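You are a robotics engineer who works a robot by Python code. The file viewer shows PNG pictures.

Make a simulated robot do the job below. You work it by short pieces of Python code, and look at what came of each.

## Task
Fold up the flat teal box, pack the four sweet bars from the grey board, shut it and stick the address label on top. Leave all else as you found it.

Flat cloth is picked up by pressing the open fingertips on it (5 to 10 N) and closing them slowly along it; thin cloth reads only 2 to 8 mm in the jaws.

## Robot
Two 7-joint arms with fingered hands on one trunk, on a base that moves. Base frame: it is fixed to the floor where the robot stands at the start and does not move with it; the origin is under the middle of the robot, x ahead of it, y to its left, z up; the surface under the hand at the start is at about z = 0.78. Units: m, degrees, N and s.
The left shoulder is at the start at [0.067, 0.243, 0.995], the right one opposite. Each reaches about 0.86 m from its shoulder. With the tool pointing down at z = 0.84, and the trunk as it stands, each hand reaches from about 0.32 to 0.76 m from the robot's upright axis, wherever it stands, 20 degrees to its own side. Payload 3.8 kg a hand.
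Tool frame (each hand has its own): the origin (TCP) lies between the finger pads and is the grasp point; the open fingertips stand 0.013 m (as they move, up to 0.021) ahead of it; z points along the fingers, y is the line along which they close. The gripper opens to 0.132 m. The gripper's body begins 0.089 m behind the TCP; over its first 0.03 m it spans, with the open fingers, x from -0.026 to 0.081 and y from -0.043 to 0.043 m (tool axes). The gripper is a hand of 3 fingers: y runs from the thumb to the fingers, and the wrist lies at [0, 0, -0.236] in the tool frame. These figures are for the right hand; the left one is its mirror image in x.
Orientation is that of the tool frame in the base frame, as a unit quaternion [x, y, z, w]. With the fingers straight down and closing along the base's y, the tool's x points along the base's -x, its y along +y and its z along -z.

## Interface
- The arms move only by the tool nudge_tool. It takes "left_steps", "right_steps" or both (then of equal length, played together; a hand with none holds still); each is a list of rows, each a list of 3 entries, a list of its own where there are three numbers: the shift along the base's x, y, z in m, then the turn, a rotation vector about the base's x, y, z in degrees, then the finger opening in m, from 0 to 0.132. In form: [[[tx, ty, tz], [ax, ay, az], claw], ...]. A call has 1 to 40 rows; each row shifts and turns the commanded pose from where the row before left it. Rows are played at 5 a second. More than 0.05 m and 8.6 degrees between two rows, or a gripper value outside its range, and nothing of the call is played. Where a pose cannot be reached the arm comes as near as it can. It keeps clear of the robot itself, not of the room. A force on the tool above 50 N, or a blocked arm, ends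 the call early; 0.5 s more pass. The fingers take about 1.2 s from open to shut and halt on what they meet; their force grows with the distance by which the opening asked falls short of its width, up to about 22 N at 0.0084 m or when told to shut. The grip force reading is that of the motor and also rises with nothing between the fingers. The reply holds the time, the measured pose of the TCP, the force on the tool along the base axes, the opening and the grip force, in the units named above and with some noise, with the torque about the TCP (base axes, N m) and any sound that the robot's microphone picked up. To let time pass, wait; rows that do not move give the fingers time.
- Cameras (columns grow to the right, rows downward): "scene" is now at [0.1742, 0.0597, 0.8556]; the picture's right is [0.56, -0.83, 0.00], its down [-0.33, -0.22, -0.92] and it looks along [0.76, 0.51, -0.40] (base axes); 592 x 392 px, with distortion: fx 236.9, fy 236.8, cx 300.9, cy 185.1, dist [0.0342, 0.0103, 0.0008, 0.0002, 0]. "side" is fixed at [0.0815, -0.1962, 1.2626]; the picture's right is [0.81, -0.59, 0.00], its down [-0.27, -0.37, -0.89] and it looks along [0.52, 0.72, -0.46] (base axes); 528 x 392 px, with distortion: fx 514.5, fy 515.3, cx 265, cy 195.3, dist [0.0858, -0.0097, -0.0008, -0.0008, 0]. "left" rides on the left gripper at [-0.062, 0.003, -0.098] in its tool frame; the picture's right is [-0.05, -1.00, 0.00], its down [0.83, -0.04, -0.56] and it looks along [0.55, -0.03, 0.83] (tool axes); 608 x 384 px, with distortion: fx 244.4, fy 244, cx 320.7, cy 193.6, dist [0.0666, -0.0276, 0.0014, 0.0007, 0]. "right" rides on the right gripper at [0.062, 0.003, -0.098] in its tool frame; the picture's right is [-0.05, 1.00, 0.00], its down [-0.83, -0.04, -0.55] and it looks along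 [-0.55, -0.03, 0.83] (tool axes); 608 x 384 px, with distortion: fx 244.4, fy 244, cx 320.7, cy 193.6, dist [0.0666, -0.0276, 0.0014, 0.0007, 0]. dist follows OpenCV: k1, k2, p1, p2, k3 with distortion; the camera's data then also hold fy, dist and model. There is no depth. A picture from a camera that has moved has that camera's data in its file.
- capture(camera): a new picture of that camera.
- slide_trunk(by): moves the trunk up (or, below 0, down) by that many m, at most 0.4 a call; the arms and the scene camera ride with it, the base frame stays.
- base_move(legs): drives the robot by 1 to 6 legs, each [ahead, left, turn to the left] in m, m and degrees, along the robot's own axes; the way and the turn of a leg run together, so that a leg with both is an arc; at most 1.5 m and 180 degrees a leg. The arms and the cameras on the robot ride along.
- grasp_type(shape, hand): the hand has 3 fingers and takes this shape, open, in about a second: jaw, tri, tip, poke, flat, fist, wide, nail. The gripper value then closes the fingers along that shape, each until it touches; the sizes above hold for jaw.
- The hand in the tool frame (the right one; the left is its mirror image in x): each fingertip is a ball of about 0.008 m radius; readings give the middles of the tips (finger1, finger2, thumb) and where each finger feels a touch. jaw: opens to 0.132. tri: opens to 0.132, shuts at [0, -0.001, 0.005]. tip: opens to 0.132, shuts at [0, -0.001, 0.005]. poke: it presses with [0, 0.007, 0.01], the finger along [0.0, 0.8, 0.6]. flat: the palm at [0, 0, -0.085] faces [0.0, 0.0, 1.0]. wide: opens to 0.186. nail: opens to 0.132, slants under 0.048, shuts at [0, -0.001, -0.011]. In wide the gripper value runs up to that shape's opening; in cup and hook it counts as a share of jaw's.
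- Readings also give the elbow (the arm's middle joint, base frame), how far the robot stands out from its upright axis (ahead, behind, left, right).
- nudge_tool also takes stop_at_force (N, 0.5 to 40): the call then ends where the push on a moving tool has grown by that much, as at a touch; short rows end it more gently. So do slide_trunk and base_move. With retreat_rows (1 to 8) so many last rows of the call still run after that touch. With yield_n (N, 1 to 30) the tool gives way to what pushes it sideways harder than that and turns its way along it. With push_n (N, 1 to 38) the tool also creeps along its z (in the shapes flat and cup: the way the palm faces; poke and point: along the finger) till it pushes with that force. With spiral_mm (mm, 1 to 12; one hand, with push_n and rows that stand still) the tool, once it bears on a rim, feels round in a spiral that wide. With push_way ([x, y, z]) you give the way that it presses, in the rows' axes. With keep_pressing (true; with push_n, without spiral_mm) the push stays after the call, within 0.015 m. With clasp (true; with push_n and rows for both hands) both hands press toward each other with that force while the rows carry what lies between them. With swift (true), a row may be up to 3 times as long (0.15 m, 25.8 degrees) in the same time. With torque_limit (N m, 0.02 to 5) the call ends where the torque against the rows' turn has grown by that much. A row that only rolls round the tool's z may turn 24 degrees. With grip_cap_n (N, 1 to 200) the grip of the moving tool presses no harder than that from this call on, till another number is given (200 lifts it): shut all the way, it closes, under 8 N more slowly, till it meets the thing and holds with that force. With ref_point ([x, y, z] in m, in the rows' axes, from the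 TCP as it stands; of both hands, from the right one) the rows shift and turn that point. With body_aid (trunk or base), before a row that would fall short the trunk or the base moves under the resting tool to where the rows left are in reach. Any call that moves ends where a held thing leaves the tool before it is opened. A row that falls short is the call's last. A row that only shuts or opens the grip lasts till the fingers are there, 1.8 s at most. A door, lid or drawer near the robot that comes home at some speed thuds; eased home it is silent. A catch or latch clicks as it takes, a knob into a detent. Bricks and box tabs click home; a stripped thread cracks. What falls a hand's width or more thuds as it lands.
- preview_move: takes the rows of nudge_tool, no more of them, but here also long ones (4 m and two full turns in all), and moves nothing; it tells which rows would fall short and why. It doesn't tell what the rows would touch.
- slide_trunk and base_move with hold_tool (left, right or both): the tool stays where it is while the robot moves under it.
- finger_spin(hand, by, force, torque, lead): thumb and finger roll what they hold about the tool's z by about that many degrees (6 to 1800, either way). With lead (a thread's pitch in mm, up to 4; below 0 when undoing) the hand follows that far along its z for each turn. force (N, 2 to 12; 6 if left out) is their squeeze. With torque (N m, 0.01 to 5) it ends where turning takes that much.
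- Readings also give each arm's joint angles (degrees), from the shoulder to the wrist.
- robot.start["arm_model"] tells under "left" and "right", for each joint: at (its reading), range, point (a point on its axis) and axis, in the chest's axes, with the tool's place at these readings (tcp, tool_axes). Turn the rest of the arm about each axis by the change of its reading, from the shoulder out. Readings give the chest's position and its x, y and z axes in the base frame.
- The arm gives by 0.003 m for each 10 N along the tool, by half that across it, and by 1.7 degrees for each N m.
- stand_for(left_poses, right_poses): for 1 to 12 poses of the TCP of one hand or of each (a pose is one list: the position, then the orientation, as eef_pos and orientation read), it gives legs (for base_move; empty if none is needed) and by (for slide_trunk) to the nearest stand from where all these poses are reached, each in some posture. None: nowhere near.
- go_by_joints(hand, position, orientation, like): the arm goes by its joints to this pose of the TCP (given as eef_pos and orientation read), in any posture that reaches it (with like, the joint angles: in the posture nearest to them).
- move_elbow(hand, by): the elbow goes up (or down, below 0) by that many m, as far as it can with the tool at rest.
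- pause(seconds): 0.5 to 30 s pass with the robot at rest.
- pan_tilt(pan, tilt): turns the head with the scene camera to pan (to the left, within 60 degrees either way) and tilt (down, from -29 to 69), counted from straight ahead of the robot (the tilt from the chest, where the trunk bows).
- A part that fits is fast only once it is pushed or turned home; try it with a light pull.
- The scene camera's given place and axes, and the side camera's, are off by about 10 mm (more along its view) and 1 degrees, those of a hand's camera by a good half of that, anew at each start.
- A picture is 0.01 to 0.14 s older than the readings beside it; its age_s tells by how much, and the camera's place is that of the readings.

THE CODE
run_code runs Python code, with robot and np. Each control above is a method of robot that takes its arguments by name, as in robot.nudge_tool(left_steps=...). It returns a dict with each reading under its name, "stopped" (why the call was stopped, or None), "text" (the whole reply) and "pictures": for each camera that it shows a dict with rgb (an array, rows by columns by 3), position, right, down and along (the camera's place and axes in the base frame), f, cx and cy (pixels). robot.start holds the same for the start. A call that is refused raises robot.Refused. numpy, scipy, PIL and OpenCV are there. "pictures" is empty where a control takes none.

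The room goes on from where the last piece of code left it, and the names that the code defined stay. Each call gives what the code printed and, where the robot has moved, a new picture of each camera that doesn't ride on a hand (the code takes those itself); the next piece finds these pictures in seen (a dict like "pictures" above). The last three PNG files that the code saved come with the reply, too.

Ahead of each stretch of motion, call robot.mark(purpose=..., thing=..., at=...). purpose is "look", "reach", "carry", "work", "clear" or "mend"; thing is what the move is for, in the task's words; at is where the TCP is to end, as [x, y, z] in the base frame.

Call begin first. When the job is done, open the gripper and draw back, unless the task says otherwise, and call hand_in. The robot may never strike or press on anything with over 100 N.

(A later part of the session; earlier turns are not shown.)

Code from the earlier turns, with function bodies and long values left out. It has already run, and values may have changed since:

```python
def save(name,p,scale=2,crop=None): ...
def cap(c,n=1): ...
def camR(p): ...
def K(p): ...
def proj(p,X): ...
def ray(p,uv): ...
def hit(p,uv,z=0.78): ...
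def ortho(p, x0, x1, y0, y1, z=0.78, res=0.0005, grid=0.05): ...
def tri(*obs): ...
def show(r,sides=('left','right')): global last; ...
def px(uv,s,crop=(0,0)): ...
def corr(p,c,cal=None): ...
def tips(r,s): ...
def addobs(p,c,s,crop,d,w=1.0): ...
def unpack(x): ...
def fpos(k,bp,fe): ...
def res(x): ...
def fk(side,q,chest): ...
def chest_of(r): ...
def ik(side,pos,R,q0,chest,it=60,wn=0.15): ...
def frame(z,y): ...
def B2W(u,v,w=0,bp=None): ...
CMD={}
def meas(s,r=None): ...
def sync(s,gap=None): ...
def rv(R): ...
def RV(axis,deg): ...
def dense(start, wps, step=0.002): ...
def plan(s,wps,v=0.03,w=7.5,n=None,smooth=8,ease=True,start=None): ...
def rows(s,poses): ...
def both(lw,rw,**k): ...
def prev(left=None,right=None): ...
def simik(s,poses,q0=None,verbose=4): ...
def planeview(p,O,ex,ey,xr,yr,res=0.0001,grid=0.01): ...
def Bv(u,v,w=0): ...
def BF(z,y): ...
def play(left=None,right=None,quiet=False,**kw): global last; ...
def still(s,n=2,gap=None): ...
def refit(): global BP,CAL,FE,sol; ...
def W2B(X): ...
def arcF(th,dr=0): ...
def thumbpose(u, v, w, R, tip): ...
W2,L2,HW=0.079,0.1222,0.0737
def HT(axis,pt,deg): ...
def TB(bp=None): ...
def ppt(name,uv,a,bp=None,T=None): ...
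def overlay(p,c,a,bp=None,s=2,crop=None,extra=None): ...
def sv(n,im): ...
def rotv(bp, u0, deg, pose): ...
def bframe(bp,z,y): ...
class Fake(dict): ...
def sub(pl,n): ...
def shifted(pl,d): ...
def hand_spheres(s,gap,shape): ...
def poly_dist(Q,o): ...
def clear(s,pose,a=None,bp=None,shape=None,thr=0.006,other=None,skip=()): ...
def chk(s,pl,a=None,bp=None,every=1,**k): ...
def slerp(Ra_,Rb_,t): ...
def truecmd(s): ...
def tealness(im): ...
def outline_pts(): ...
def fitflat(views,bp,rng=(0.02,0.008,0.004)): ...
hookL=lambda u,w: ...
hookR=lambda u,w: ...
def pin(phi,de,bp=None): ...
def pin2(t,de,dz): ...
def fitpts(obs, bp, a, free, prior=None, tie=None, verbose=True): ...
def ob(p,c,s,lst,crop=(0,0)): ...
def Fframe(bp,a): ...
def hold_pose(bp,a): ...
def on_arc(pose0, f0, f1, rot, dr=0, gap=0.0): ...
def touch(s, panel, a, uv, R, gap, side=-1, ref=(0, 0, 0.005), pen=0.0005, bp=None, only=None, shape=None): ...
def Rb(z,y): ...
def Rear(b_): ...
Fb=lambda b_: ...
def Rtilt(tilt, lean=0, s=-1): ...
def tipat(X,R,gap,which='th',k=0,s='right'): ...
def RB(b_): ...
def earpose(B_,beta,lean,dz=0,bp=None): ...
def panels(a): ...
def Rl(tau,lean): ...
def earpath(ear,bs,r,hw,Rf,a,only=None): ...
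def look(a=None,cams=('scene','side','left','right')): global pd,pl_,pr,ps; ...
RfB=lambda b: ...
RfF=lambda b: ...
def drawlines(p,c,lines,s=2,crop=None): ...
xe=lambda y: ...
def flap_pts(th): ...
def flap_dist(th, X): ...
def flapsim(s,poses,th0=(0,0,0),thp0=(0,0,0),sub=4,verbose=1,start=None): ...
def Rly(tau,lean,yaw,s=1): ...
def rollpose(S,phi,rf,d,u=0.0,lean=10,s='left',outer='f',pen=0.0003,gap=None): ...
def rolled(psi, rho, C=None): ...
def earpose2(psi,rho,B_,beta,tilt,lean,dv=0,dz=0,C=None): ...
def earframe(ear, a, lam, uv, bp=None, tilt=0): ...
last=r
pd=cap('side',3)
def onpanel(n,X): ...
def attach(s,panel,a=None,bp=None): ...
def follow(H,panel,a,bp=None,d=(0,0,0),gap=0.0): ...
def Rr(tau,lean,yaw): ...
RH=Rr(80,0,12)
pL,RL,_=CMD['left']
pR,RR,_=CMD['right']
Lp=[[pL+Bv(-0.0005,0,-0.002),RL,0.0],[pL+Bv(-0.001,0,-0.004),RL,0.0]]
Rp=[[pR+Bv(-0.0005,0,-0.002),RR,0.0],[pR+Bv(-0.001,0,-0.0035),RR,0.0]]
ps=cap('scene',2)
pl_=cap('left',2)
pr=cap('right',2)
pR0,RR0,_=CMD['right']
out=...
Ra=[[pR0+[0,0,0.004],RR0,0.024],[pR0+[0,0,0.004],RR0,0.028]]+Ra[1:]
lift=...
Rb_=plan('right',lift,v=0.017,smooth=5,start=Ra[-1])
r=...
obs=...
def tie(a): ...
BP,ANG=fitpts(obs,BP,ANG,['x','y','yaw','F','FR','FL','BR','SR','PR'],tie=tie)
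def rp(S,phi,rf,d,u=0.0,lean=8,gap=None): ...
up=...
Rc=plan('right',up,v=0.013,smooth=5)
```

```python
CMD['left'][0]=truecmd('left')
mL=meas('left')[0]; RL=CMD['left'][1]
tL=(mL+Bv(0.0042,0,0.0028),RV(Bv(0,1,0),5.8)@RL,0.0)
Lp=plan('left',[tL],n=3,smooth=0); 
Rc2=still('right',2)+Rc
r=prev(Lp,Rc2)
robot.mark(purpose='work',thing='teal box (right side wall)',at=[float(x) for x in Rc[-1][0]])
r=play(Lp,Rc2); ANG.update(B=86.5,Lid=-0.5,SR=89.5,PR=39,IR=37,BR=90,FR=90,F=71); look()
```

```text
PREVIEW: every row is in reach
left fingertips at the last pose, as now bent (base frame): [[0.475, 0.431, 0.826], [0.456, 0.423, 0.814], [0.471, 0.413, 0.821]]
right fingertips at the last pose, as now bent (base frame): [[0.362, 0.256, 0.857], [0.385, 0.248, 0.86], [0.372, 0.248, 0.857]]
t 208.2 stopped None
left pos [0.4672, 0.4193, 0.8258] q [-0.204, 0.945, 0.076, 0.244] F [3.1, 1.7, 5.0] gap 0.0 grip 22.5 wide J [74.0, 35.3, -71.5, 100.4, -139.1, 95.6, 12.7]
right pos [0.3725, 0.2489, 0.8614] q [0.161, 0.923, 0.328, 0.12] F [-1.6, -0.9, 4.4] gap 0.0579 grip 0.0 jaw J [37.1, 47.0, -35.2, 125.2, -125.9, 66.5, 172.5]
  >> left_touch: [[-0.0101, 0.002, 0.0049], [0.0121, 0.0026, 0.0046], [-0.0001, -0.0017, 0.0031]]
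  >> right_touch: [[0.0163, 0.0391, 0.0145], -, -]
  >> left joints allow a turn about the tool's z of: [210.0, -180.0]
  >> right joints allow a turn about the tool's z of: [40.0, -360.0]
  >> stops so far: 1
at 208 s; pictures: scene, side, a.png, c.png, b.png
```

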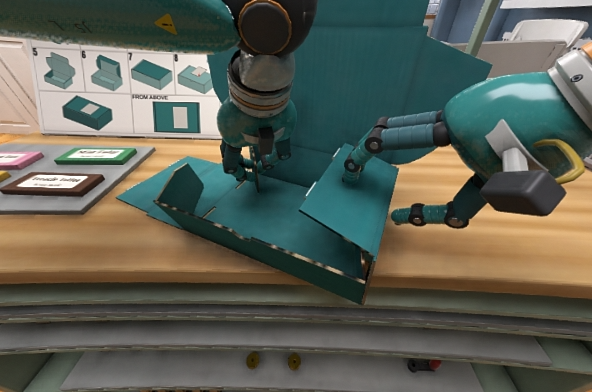

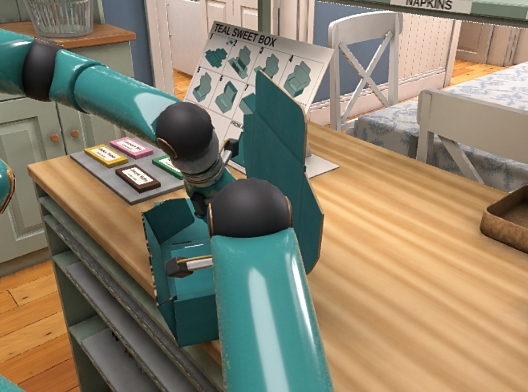

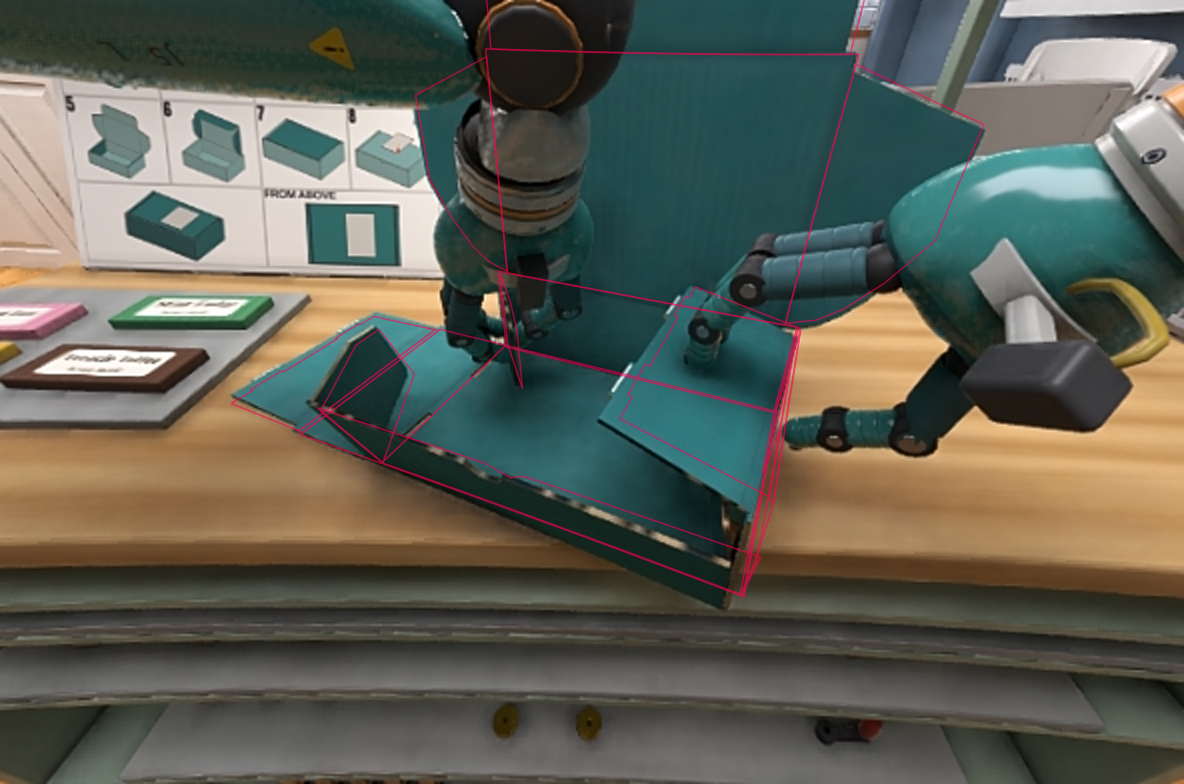

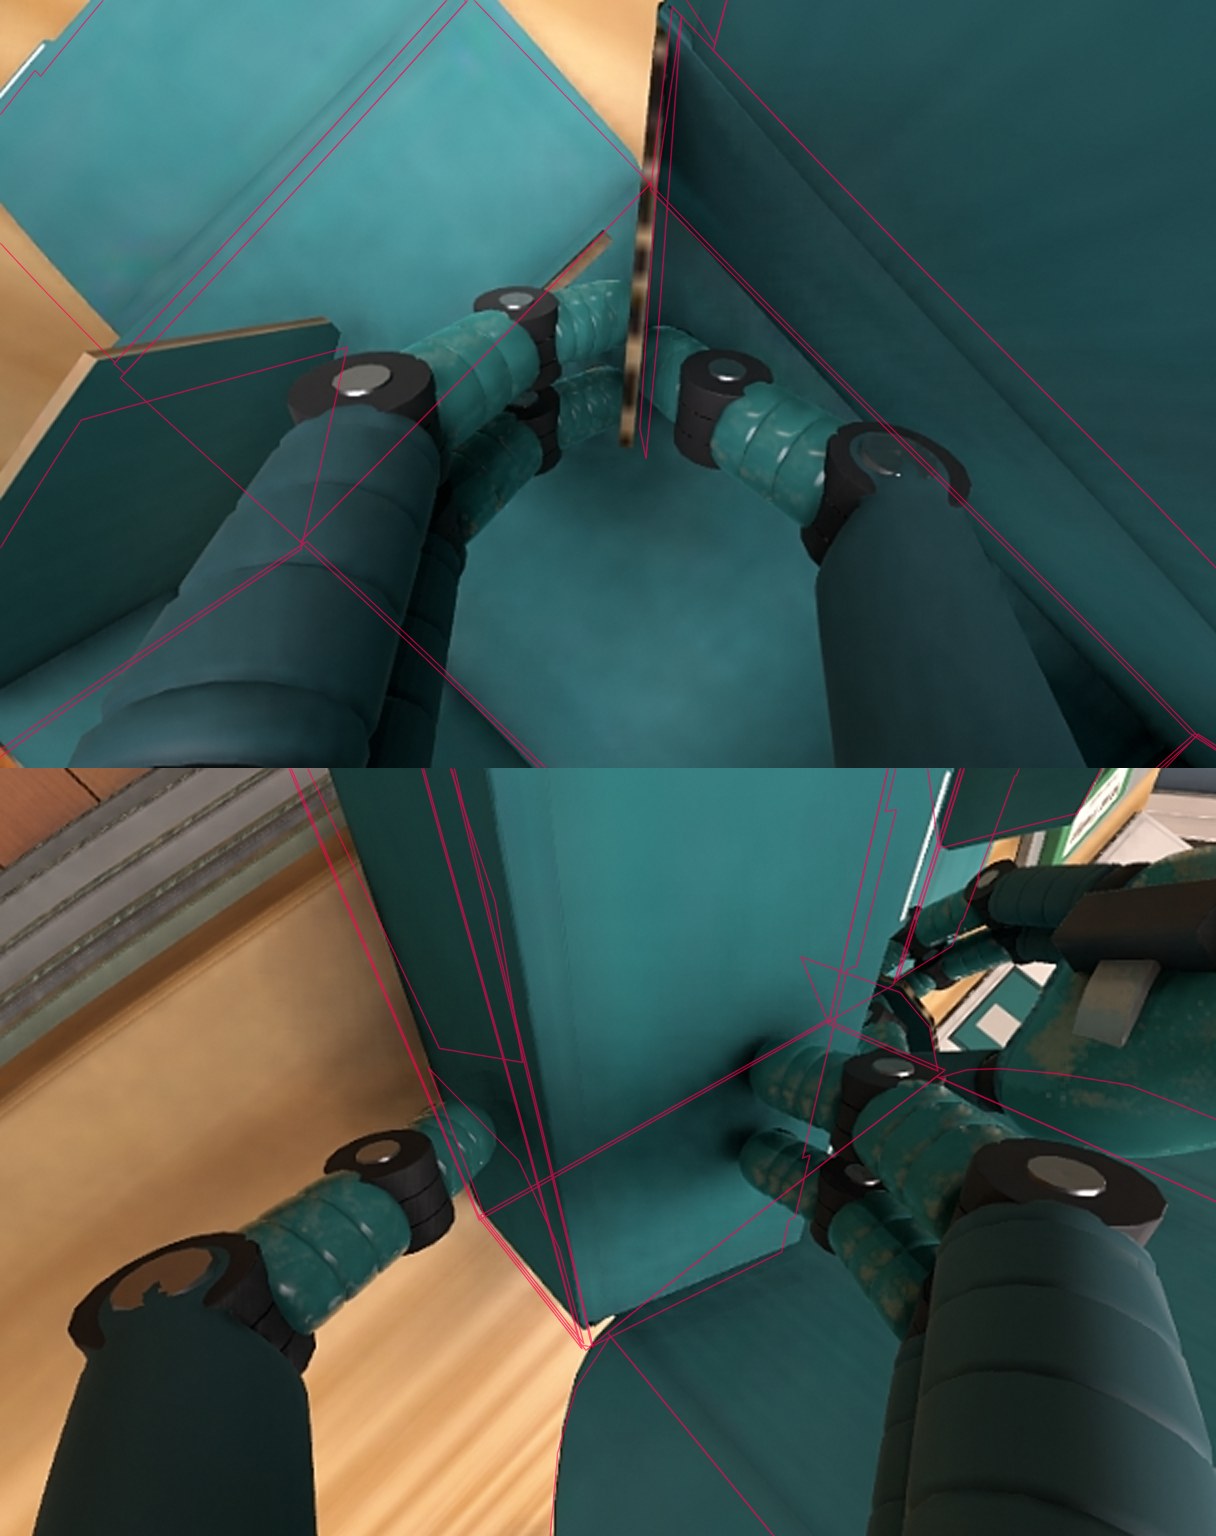

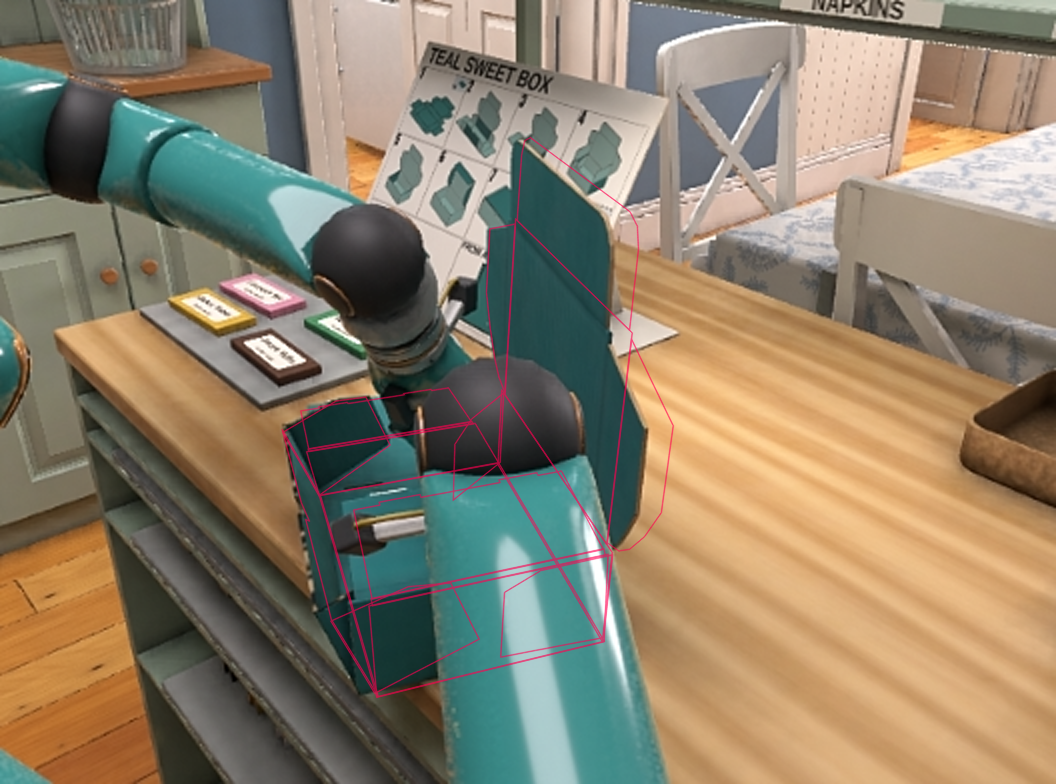

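```python
ps=cap('scene',4); pr=cap('right',4); pl_=cap('left',3)
save('a.png',ps,7,(270,130,440,320)); save('b.png',pr,2); save('c.png',pl_,2)
print(last['right_joint angles'],robot.start['arm_model']['right'])
```

```text
[37.1, 47.0, -35.2, 125.2, -125.9, 66.5, 172.5] {'at': [126.09, 31.53, -56.89, 108.24, 102.01, -106.67, 17.16], 'range': [[-66.0, 170.0], [-23.0, 147.0], [-147.0, 147.0], [2.0, 144.0], [-164.0, 164.0], [-115.0, 115.0], [-172.0, 172.0]], 'point': [[0.02, -0.1739, 0.0], [0.0365, -0.2333, 0.031], [0.1122, -0.2399, 0.0908], [0.2843, -0.2274, 0.2392], [0.2676, -0.1334, 0.2679], [0.1884, 0.052, 0.2861], [0.218, 0.052, 0.2398]], 'axis': [[0.0, -0.9553, 0.2955], [0.5891, -0.2388, -0.772], [0.7829, -0.0679, 0.6185], [-0.6028, -0.3292, 0.7269], [-0.3915, 0.9158, 0.0901], [0.8055, 0.2937, 0.5147], [0.5385, -0.0002, -0.8427]], 'slides': [False, False, False, False, False, False, False], 'tcp': [0.3156, 0.0519, 0.087], 'tool_axes': [[-0.8427, 0.0014, -0.5385], [0.0012, 1.0, 0.0006], [0.5385, -0.0002, -0.8427]]}
at 208 s; pictures: a.png, b.png, c.png
```

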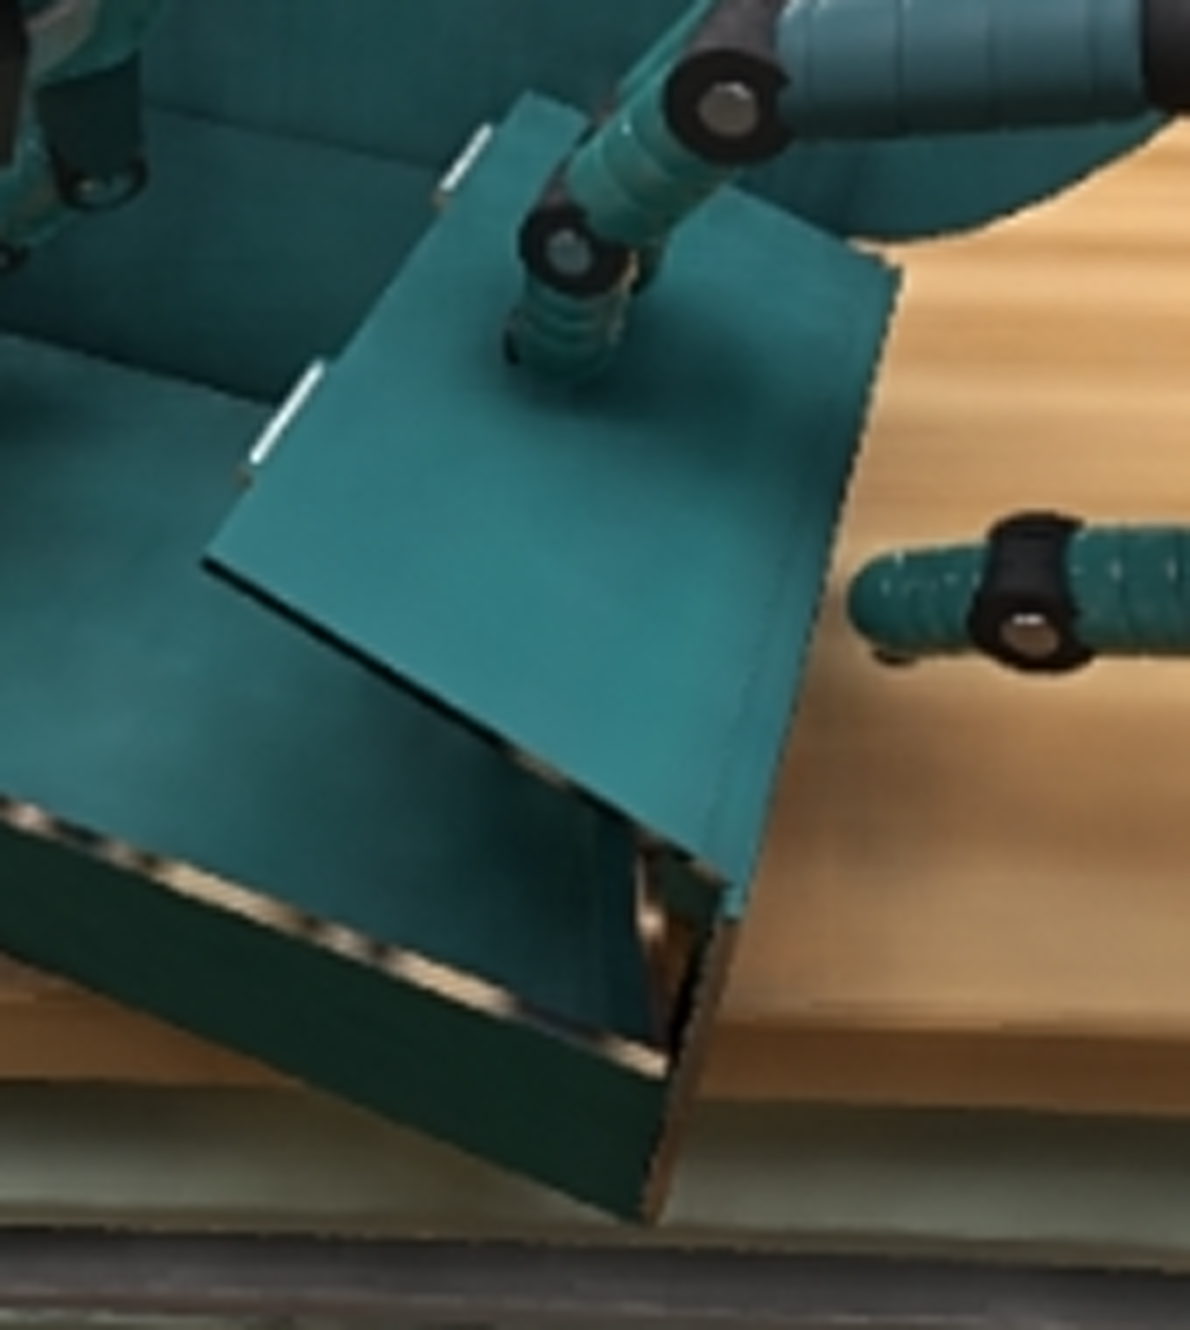

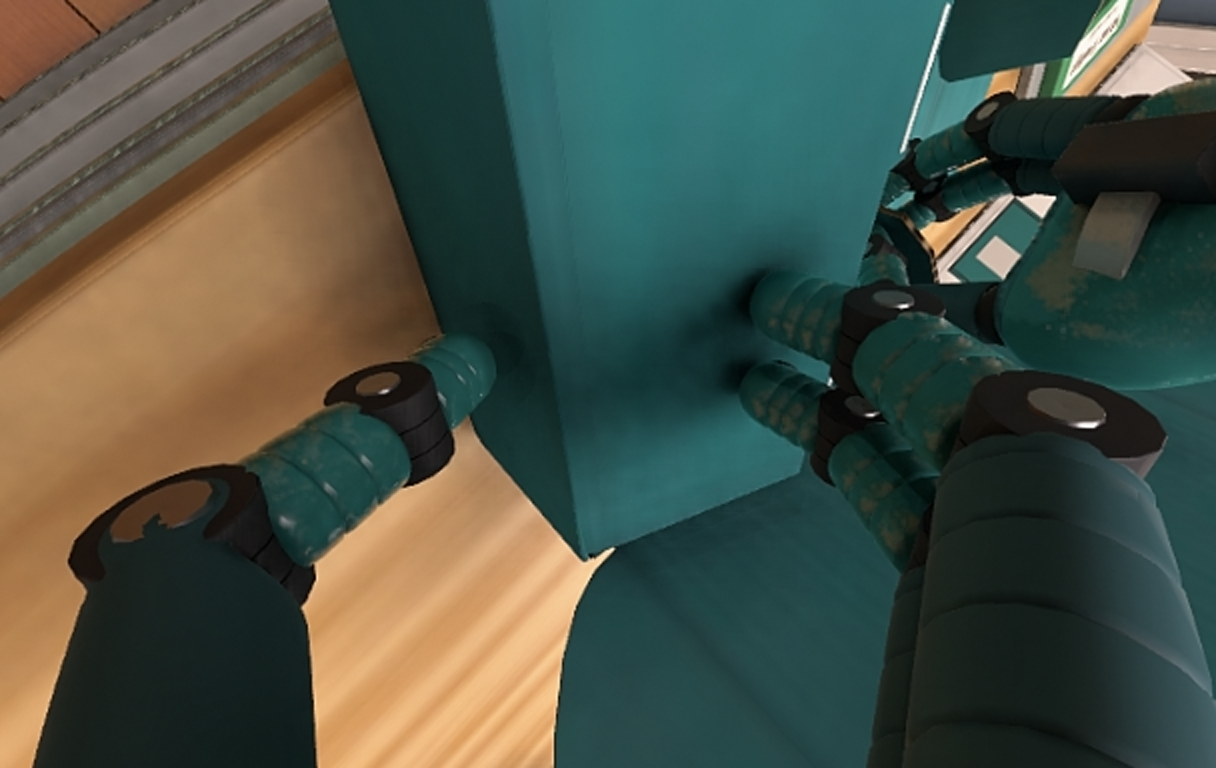

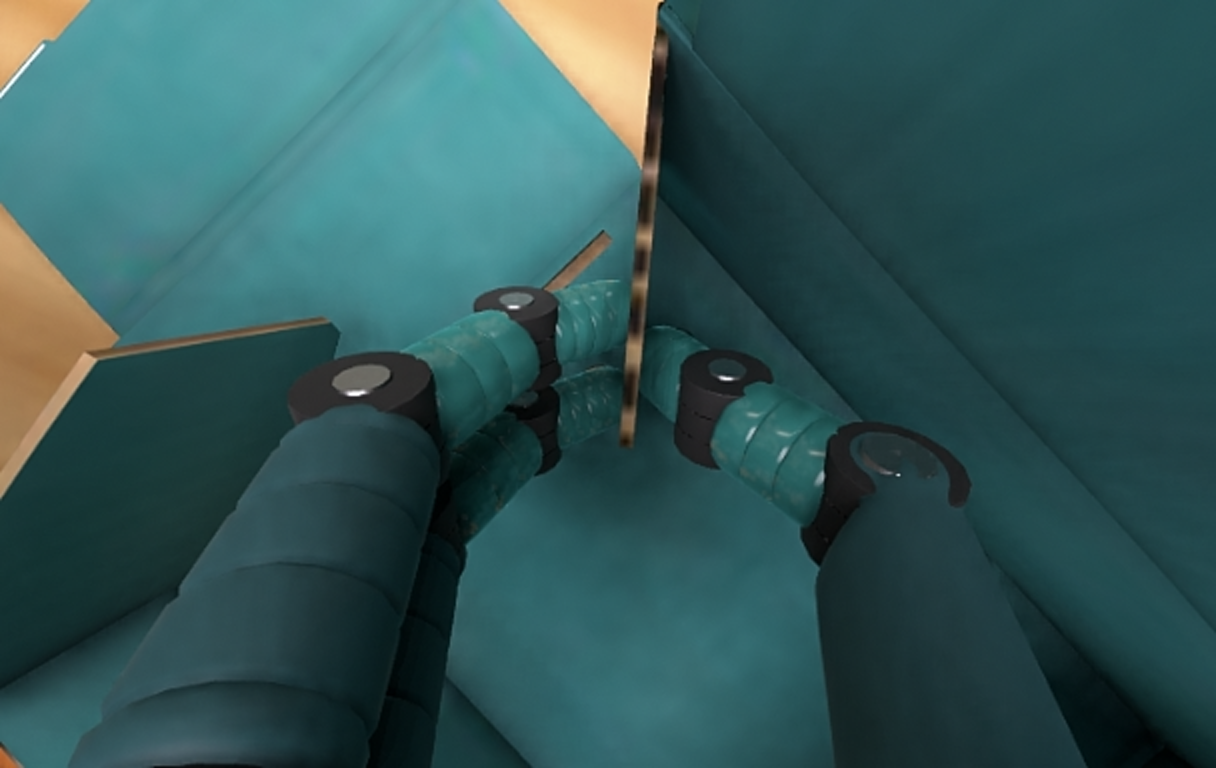

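```python
obs=ob(ps,'scene',7,[('IR',(.0735,-.2744,-0.002),(527,92)),('IR',(-.0735,-.2744,-0.002),(203,556)),('SR',(W2,-.1965,-0.002),(902,268)),('SR',(-W2,-.1965,-0.002),(742,915)),('bot',(-W2,-L2,-0.002),(648,1224)),('F',(-.1527,-.121),(668,1060))],(270,130))
# point on the front ear's top edge
obs+=ob(ps,'scene',2,[('IL',(-.0735,.2744),(231,396)),('IL',(.0735,.2744),(373,312)),('F',(-.1527,.121),(309,402))])
obs+=ob(pr,'right',2,[('SR',(W2,-.1965,-0.002),(585,560)),('IR',(.0735,-.2744,-0.002),(801,474)),('bot',(W2,-L2,-0.002),(472,430))])
obs+=ob(pl_,'left',2,[('BL',(.1347,.1953),(633,444)),('FL',(-.0815,.1953),(333,322)),('FL',(-.1347,.1953),(93,360)),('B',(.1535,.121),(664,4))])
bp2,a2=fitpts(obs,BP,dict(ANG),['x','y','yaw','F','FL','B','BL','SR','PR','IR'])
for fr in (100,110,120):
    X=np.array([ppt('FR',u,dict(a2,FR=fr),bp2) for u in [(-.1507,-.121),(-.1474,-.1712),(-.1347,-.1953)]]); uv=(proj(corr(ps,'scene'),X)-[270,130]+0.5)*7-0.5
    print(fr,uv.round(0).tolist(), [(np.linalg.inv(TB(bp2)@panels(a2)[0]['IR'])@np.r_[x,1])[:3].round(4) for x in X[1:]])
BP,ANG=bp2,dict(a2,FR=108)
print(W2B(tips(last,'right')))
roll=[rp(89.5,95,0.052,0.05)[0],rp(89.5,115,0.047,0.05)[0],rp(89.5,140,0.04,0.05)[0],rp(90,160,0.032,0.05)[0],rp(90,178,0.026,0.05)[0]]
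Rd=plan('right',roll,v=0.012,smooth=4); r=prev(None,Rd); q=simik('right',Rd,verbose=2)
```

```text
bp [ 0.4007  0.3562  0.782  -0.345 ] yaw -19.76 {'F': 75.3, 'B': 86.3, 'Lid': -0.5, 'FR': 90.0, 'FL': 69.7, 'BR': 90.0, 'BL': 132.5, 'SR': 90.7, 'SL': 0.2, 'PR': 34.4, 'IR': 38.4}
 resid [0.6 0.9 0.6 1.  1.2 3.5 0.2 1.7 3.  2.4 1.1 0.8 5.4 3.6 1.7 0.9]
100 [[673.0, 1056.0], [698.0, 690.0], [700.0, 593.0]] [array([-0.0487, -0.208 ,  0.0013]), array([-0.0225, -0.2103,  0.0085])]
110 [[673.0, 1058.0], [632.0, 686.0], [611.0, 587.0]] [array([-0.0511, -0.2159,  0.0042]), array([-0.0259, -0.222 ,  0.0128])]
120 [[673.0, 1059.0], [567.0, 691.0], [525.0, 594.0]] [array([-0.0548, -0.2232,  0.0074]), array([-0.0314, -0.2328,  0.0175])]
[[-0.0024 -0.0788  0.0987]
 [ 0.0209 -0.0799  0.1011]
 [ 0.0114 -0.137   0.0521]]
PREVIEW: right hand would fall short: row 7 (row 7: joint 6, 7 at its end (1 is at the shoulder); short by 0.008 m and 4.0 degrees; another posture of the arm reaches the last pose; with body_aid the robot looks for a place from which the rows are in reach)
right fingertips at the last pose, as now bent (base frame): [[0.362, 0.284, 0.8], [0.384, 0.275, 0.804], [0.347, 0.209, 0.807]]
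r 0 [0.37  0.251 0.859] [  36.   41.  -32.  125. -129.   76.  172.] 0.0 0.2 elb [ 0.14 -0.11  0.95] wr [0.3  0.13 1.05]
r 2 [0.365 0.26  0.849] [  40.   28.  -31.  122. -139.   99.  172.] 0.0 0.1 elb [ 0.16 -0.04  0.92] wr [0.3  0.19 1.06]
r 4 [0.365 0.258 0.832] [  46.   22.  -36.  114. -143.  112.  172.] 0.0 0.0 elb [0.19 0.   0.93] wr [0.32 0.24 1.06]
r 5 [0.363 0.254 0.823] [  49.   21.  -39.  110. -144.  115.  172.] 0.003 0.9 elb [0.2  0.02 0.93] wr [0.33 0.26 1.06]
r 6 [0.361 0.248 0.815] [  50.   21.  -41.  108. -144.  115.  172.] 0.008 2.4 elb [0.21 0.02 0.94] wr [0.33 0.27 1.05]
r 7 [0.36  0.244 0.811] [  50.   21.  -42.  108. -144.  115.  172.] 0.009 2.7 elb [0.21 0.02 0.94] wr [0.33 0.27 1.04]
at 208 s; pictures: scene, side
```

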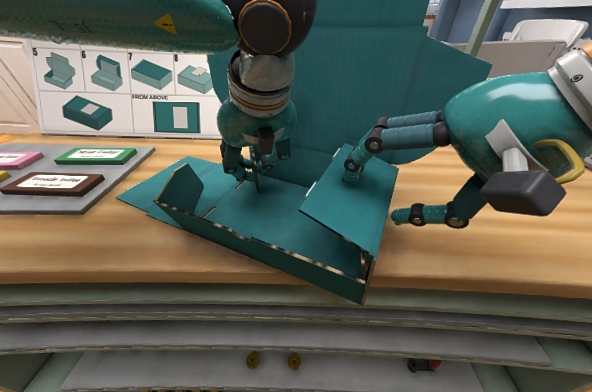

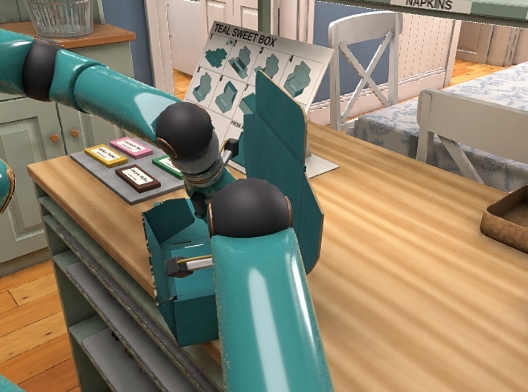

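```python
def mkroll(lean,u=0.004):
    return [rp(89.5,95,0.052,0.05,u,lean*0.5+4)[0],rp(89.5,115,0.046,0.05,u,lean)[0],rp(89.5,140,0.036,0.05,u,lean)[0],rp(90,160,0.027,0.05,u,lean)[0],rp(90,178,0.023,0.05,u,lean)[0]]
for lean in (0,-5):
    roll=mkroll(lean); Rd=plan('right',roll,v=0.012,smooth=4); r=prev(None,Rd); q=simik('right',Rd,verbose=3)
    print([ (W2B(p[0]).round(3).tolist(),round(p[2],3),round(np.degrees(np.arcsin(-Bv(0,1,0)@p[1][:,2]*-1)))) for p in roll])
    print(clear('right',roll[-1],dict(ANG,SR=90,PR=90,IR=90,F=85,FR=90),thr=0.02,other=CMD['left']))
```

```text
PREVIEW: every row is in reach
right fingertips at the last pose, as now bent (base frame): [[0.365, 0.283, 0.805], [0.387, 0.274, 0.805], [0.351, 0.207, 0.801]]
r 0 [0.372 0.251 0.859] [  38.   43.  -33.  124. -127.   75.  172.] 0.0 0.1 elb [ 0.15 -0.11  0.95] wr [0.3  0.13 1.05]
r 3 [0.37  0.258 0.841] [  47.   29.  -33.  114. -128.  101.  172.] 0.0 0.0 elb [ 0.2  -0.03  0.94] wr [0.34 0.19 1.07]
r 6 [0.365 0.246 0.813] [  49.   26.  -38.  107. -132.  109.  172.] 0.0 0.0 elb [ 0.21 -0.01  0.95] wr [0.36 0.23 1.05]
r 7 [0.364 0.242 0.809] [  49.   26.  -38.  107. -132.  109.  172.] 0.0 0.0 elb [ 0.21 -0.01  0.95] wr [0.36 0.23 1.05]
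[([0.004, -0.103, 0.071], np.float64(0.054), 26), ([0.004, -0.102, 0.058], np.float64(0.048), 16), ([0.004, -0.107, 0.043], np.float64(0.037), 8), ([0.004, -0.113, 0.033], np.float64(0.023), 6), ([0.004, -0.12, 0.027], np.float64(0.008), 4)]
['table:thtip0 15', 'bot:thtip0 15', 'FR:f1tip0 5', 'BR:thtip0 1', 'SR:thtip0 -1', 'PR:f1mid 18', 'IR:f1tip0 1']
PREVIEW: every row is in reach
right fingertips at the last pose, as now bent (base frame): [[0.365, 0.283, 0.806], [0.387, 0.274, 0.804], [0.351, 0.207, 0.801]]
r 0 [0.372 0.251 0.859] [  38.   43.  -33.  124. -125.   74.  172.] 0.0 0.1 elb [ 0.15 -0.11  0.96] wr [0.3  0.13 1.05]
r 3 [0.37  0.258 0.842] [  48.   32.  -34.  111. -121.   98.  171.] 0.0 0.0 elb [ 0.2  -0.05  0.96] wr [0.36 0.18 1.07]
r 6 [0.366 0.246 0.813] [  52.   28.  -39.  103. -124.  106.  172.] 0.0 0.1 elb [ 0.22 -0.02  0.96] wr [0.38 0.22 1.05]
r 7 [0.364 0.242 0.809] [  52.   28.  -40.  103. -124.  107.  172.] 0.0 0.1 elb [ 0.22 -0.02  0.96] wr [0.38 0.22 1.04]
[([0.004, -0.103, 0.07], np.float64(0.054), 26), ([0.004, -0.102, 0.059], np.float64(0.049), 17), ([0.004, -0.106, 0.044], np.float64(0.037), 9), ([0.004, -0.112, 0.033], np.float64(0.024), 6), ([0.004, -0.12, 0.027], np.float64(0.008), 4)]
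['table:thtip0 15', 'bot:f2tip0 14', 'FR:f1tip0 5', 'BR:thtip0 1', 'SR:thtip0 -1', 'PR:f1mid 18', 'IR:f1tip0 1']
at 208 s; pictures: scene, side
```

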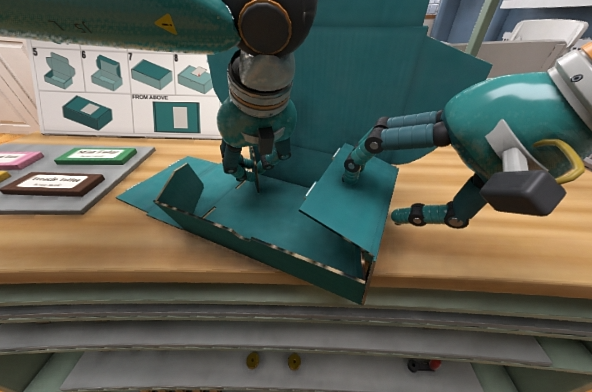

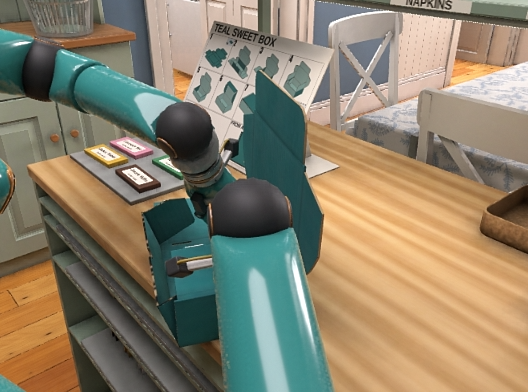

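```python
w1=[rp(89.5,88,0.052,0.048,0.008,5)[0],rp(89.5,102,0.05,0.05,0.008,1)[0]]
Rd=plan('right',w1,v=0.007,w=5,smooth=3); print(len(Rd))
pL,RL,_=CMD['left']; Lp=[[pL+[0.001,0.0005,0],RL,0.0],[pL+[0.0018,0.001,0],RL,0.0]]
robot.mark(purpose='work',thing='teal box (right inner wall)',at=[float(x) for x in Rd[-1][0]])
r=play(Lp,Rd,stop_at_force=7); ANG.update(PR=51,IR=51); look(cams=('scene',))
save('b.png',ps,7,(270,130,440,320))
```

```text
5
t 209.4 stopped stopped in row 3 (right hand): the force on the tool changed by as much as was asked; the commanded pose now lies on the row's line, as far along as the tool got
left pos [0.4675, 0.4196, 0.8249] q [-0.203, 0.946, 0.076, 0.242] F [-0.4, 0.9, 2.6] gap 0.0 grip 22.2 wide J [74.2, 35.4, -71.4, 100.3, -138.9, 95.6, 12.5]
right pos [0.375, 0.2535, 0.8635] q [0.171, 0.932, 0.3, 0.106] F [-0.1, -1.6, 3.2] gap 0.0538 grip 0.1 jaw J [38.3, 42.6, -32.7, 124.4, -126.4, 75.0, 172.7]
  >> left_touch: [[-0.0109, 0.0026, 0.0054], [0.0117, 0.0036, 0.0047], [0.0002, -0.002, 0.002]]
  >> right_touch: [[0.0165, 0.036, 0.0152], -, -]
  >> left joints allow a turn about the tool's z of: [210.0, -180.0]
  >> right joints allow a turn about the tool's z of: [40.0, -360.0]
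  >> stops so far: 1
  >> stopped in row 3 (right hand): the force on the tool changed by as much as was asked; the commanded pose now lies on the row's line, as far along as the tool got
at 209 s; pictures: scene, side, a.png, c.png, b.png
```

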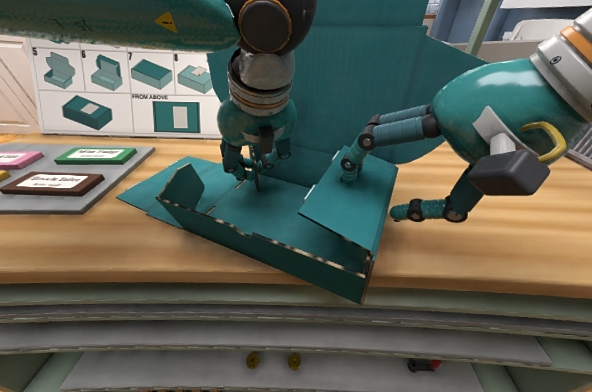

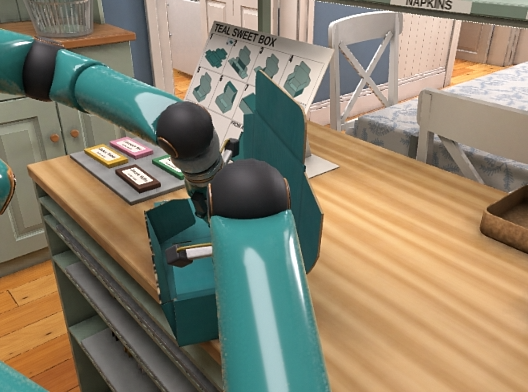

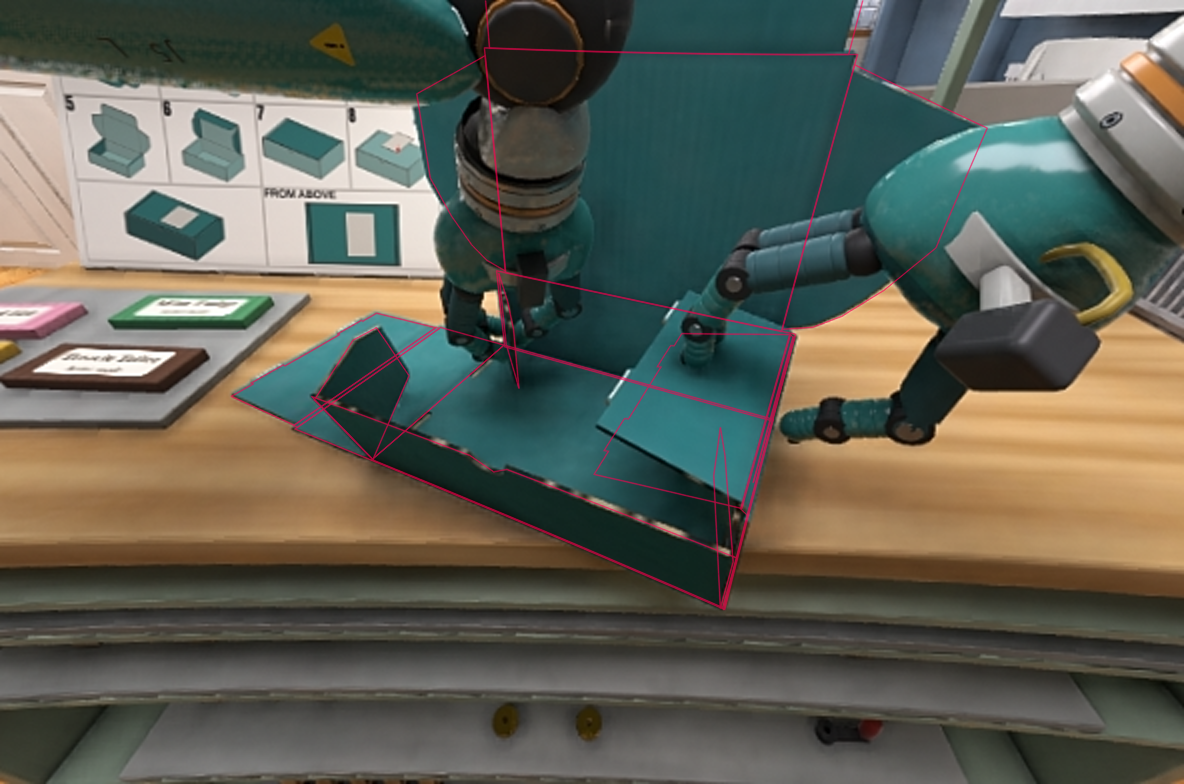

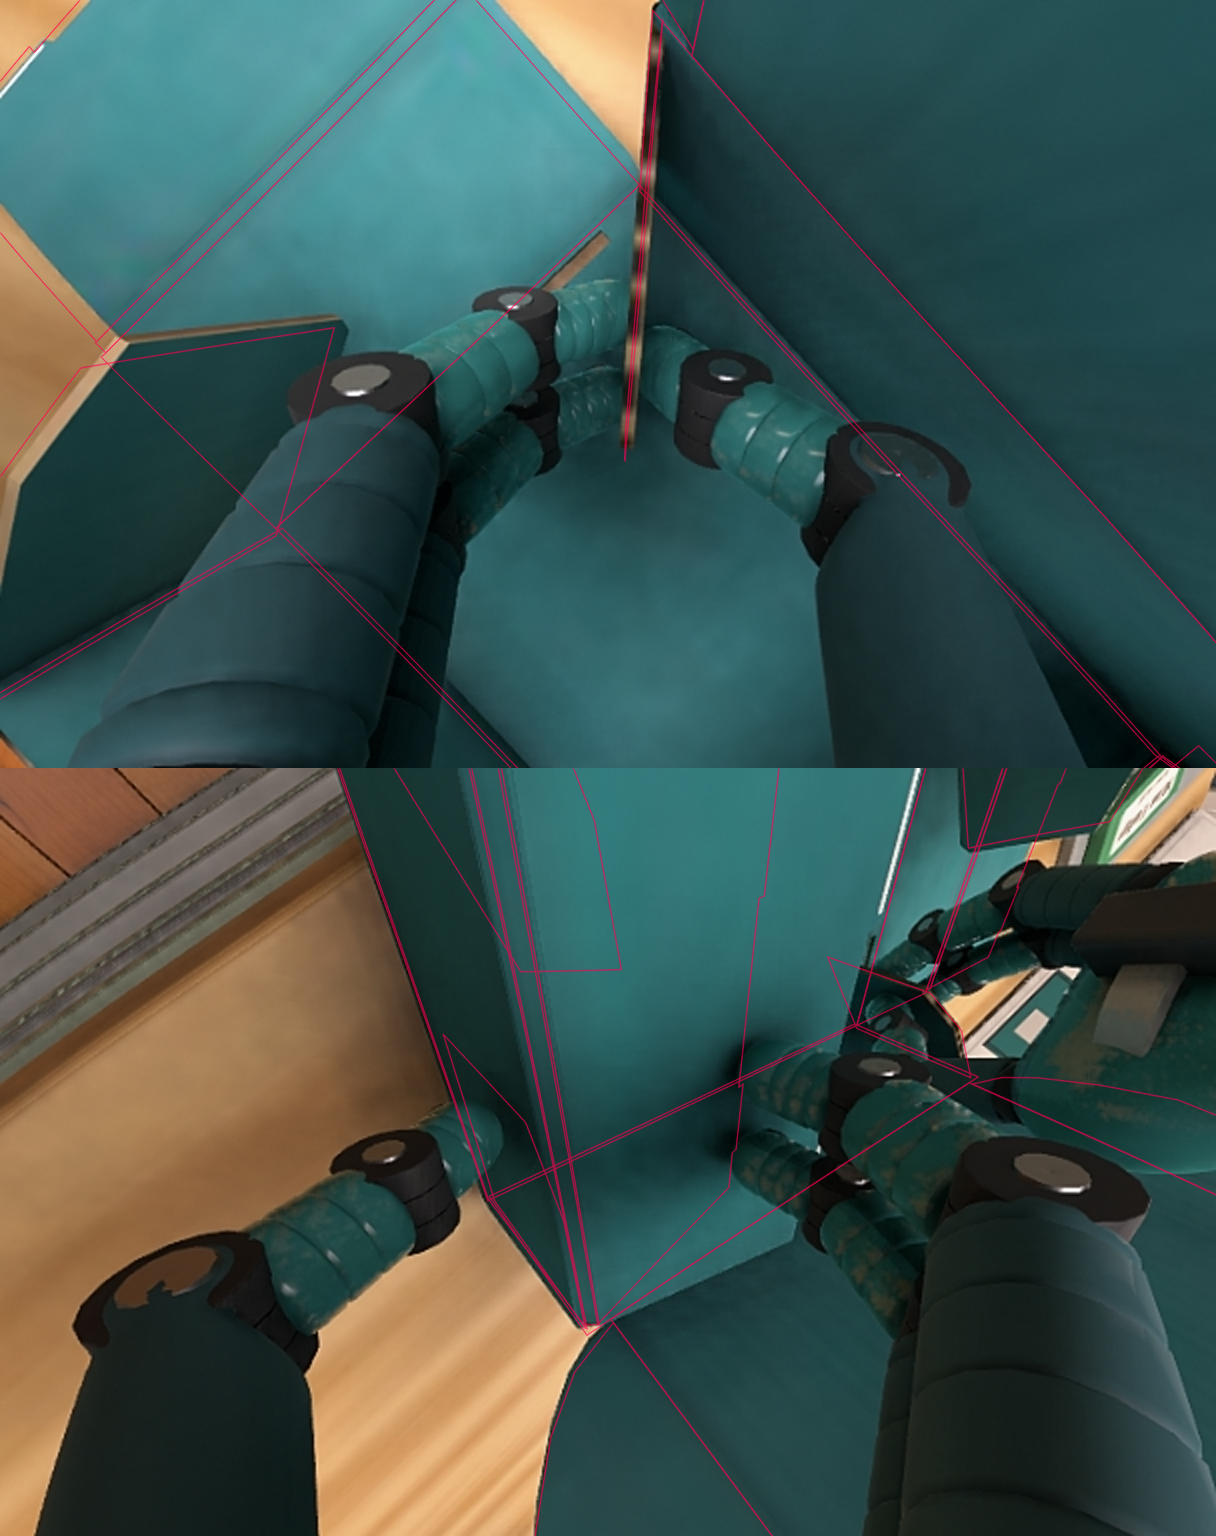

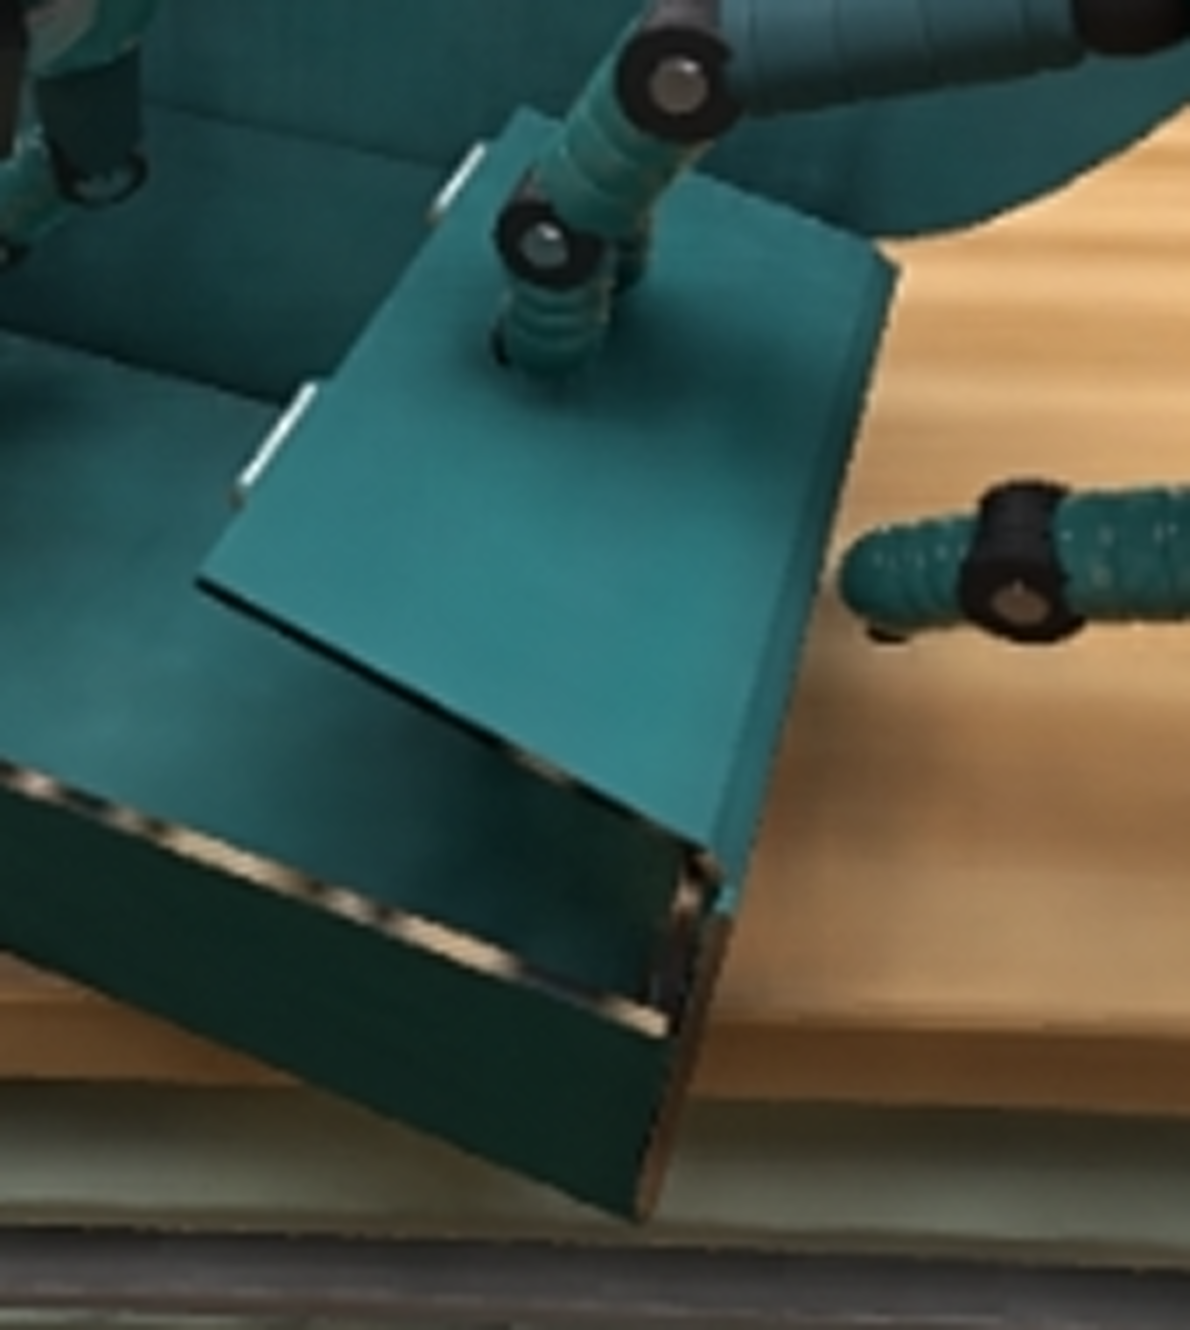

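```python
print(truecmd('right'),CMD['right'][0],truecmd('left'),CMD['left'][0])
w2=[rp(89.5,98,0.051,0.05,0.007,1)[0],rp(89.5,118,0.045,0.05,0.006,-1)[0],rp(89.5,138,0.037,0.05,0.005,-2)[0],rp(89.5,152,0.03,0.05,0.005,-2)[0]]
Rd=plan('right',w2,v=0.008,w=5,smooth=3); print(len(Rd))
robot.mark(purpose='work',thing='teal box (right inner wall)',at=[float(x) for x in Rd[-1][0]])
r=play(None,Rd,stop_at_force=12); print(r['left_contact_force']); ANG.update(PR=76,IR=76,FR=90,F=83); look(cams=('scene',))
save('b.png',ps,7,(270,130,440,320))
```

```text
[0.3741 0.252  0.861 ] [0.3723 0.2501 0.8598] [0.4686 0.4183 0.8254] [0.4676 0.4192 0.8245]
9
t 211.4 stopped stopped in row 7 (right hand): the force on the tool changed by as much as was asked; the commanded pose now lies on the row's line, as far along as the tool got
right pos [0.3778, 0.2599, 0.8528] q [0.171, 0.973, 0.151, 0.028] F [-0.4, -2.7, 1.5] gap 0.0501 grip 4.9 jaw J [48.9, 30.0, -33.5, 112.6, -125.9, 100.7, 172.8]
  >> left_touch: [[-0.0107, 0.0017, 0.0048], [0.0124, 0.0032, 0.0048], [-0.0001, -0.0011, 0.0033]]
  >> right_touch: [[0.0123, 0.0322, 0.0133], [-0.0107, 0.0317, 0.0143], [0.0001, -0.0271, 0.0061]]
  >> right joints allow a turn about the tool's z of: [10.0, -360.0]
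  >> stops so far: 1
  >> stopped in row 7 (right hand): the force on the tool changed by as much as was asked; the commanded pose now lies on the row's line, as far along as the tool got
[1.4, 0.7, 1.1]
at 211 s; pictures: scene, side, a.png, c.png, b.png
```

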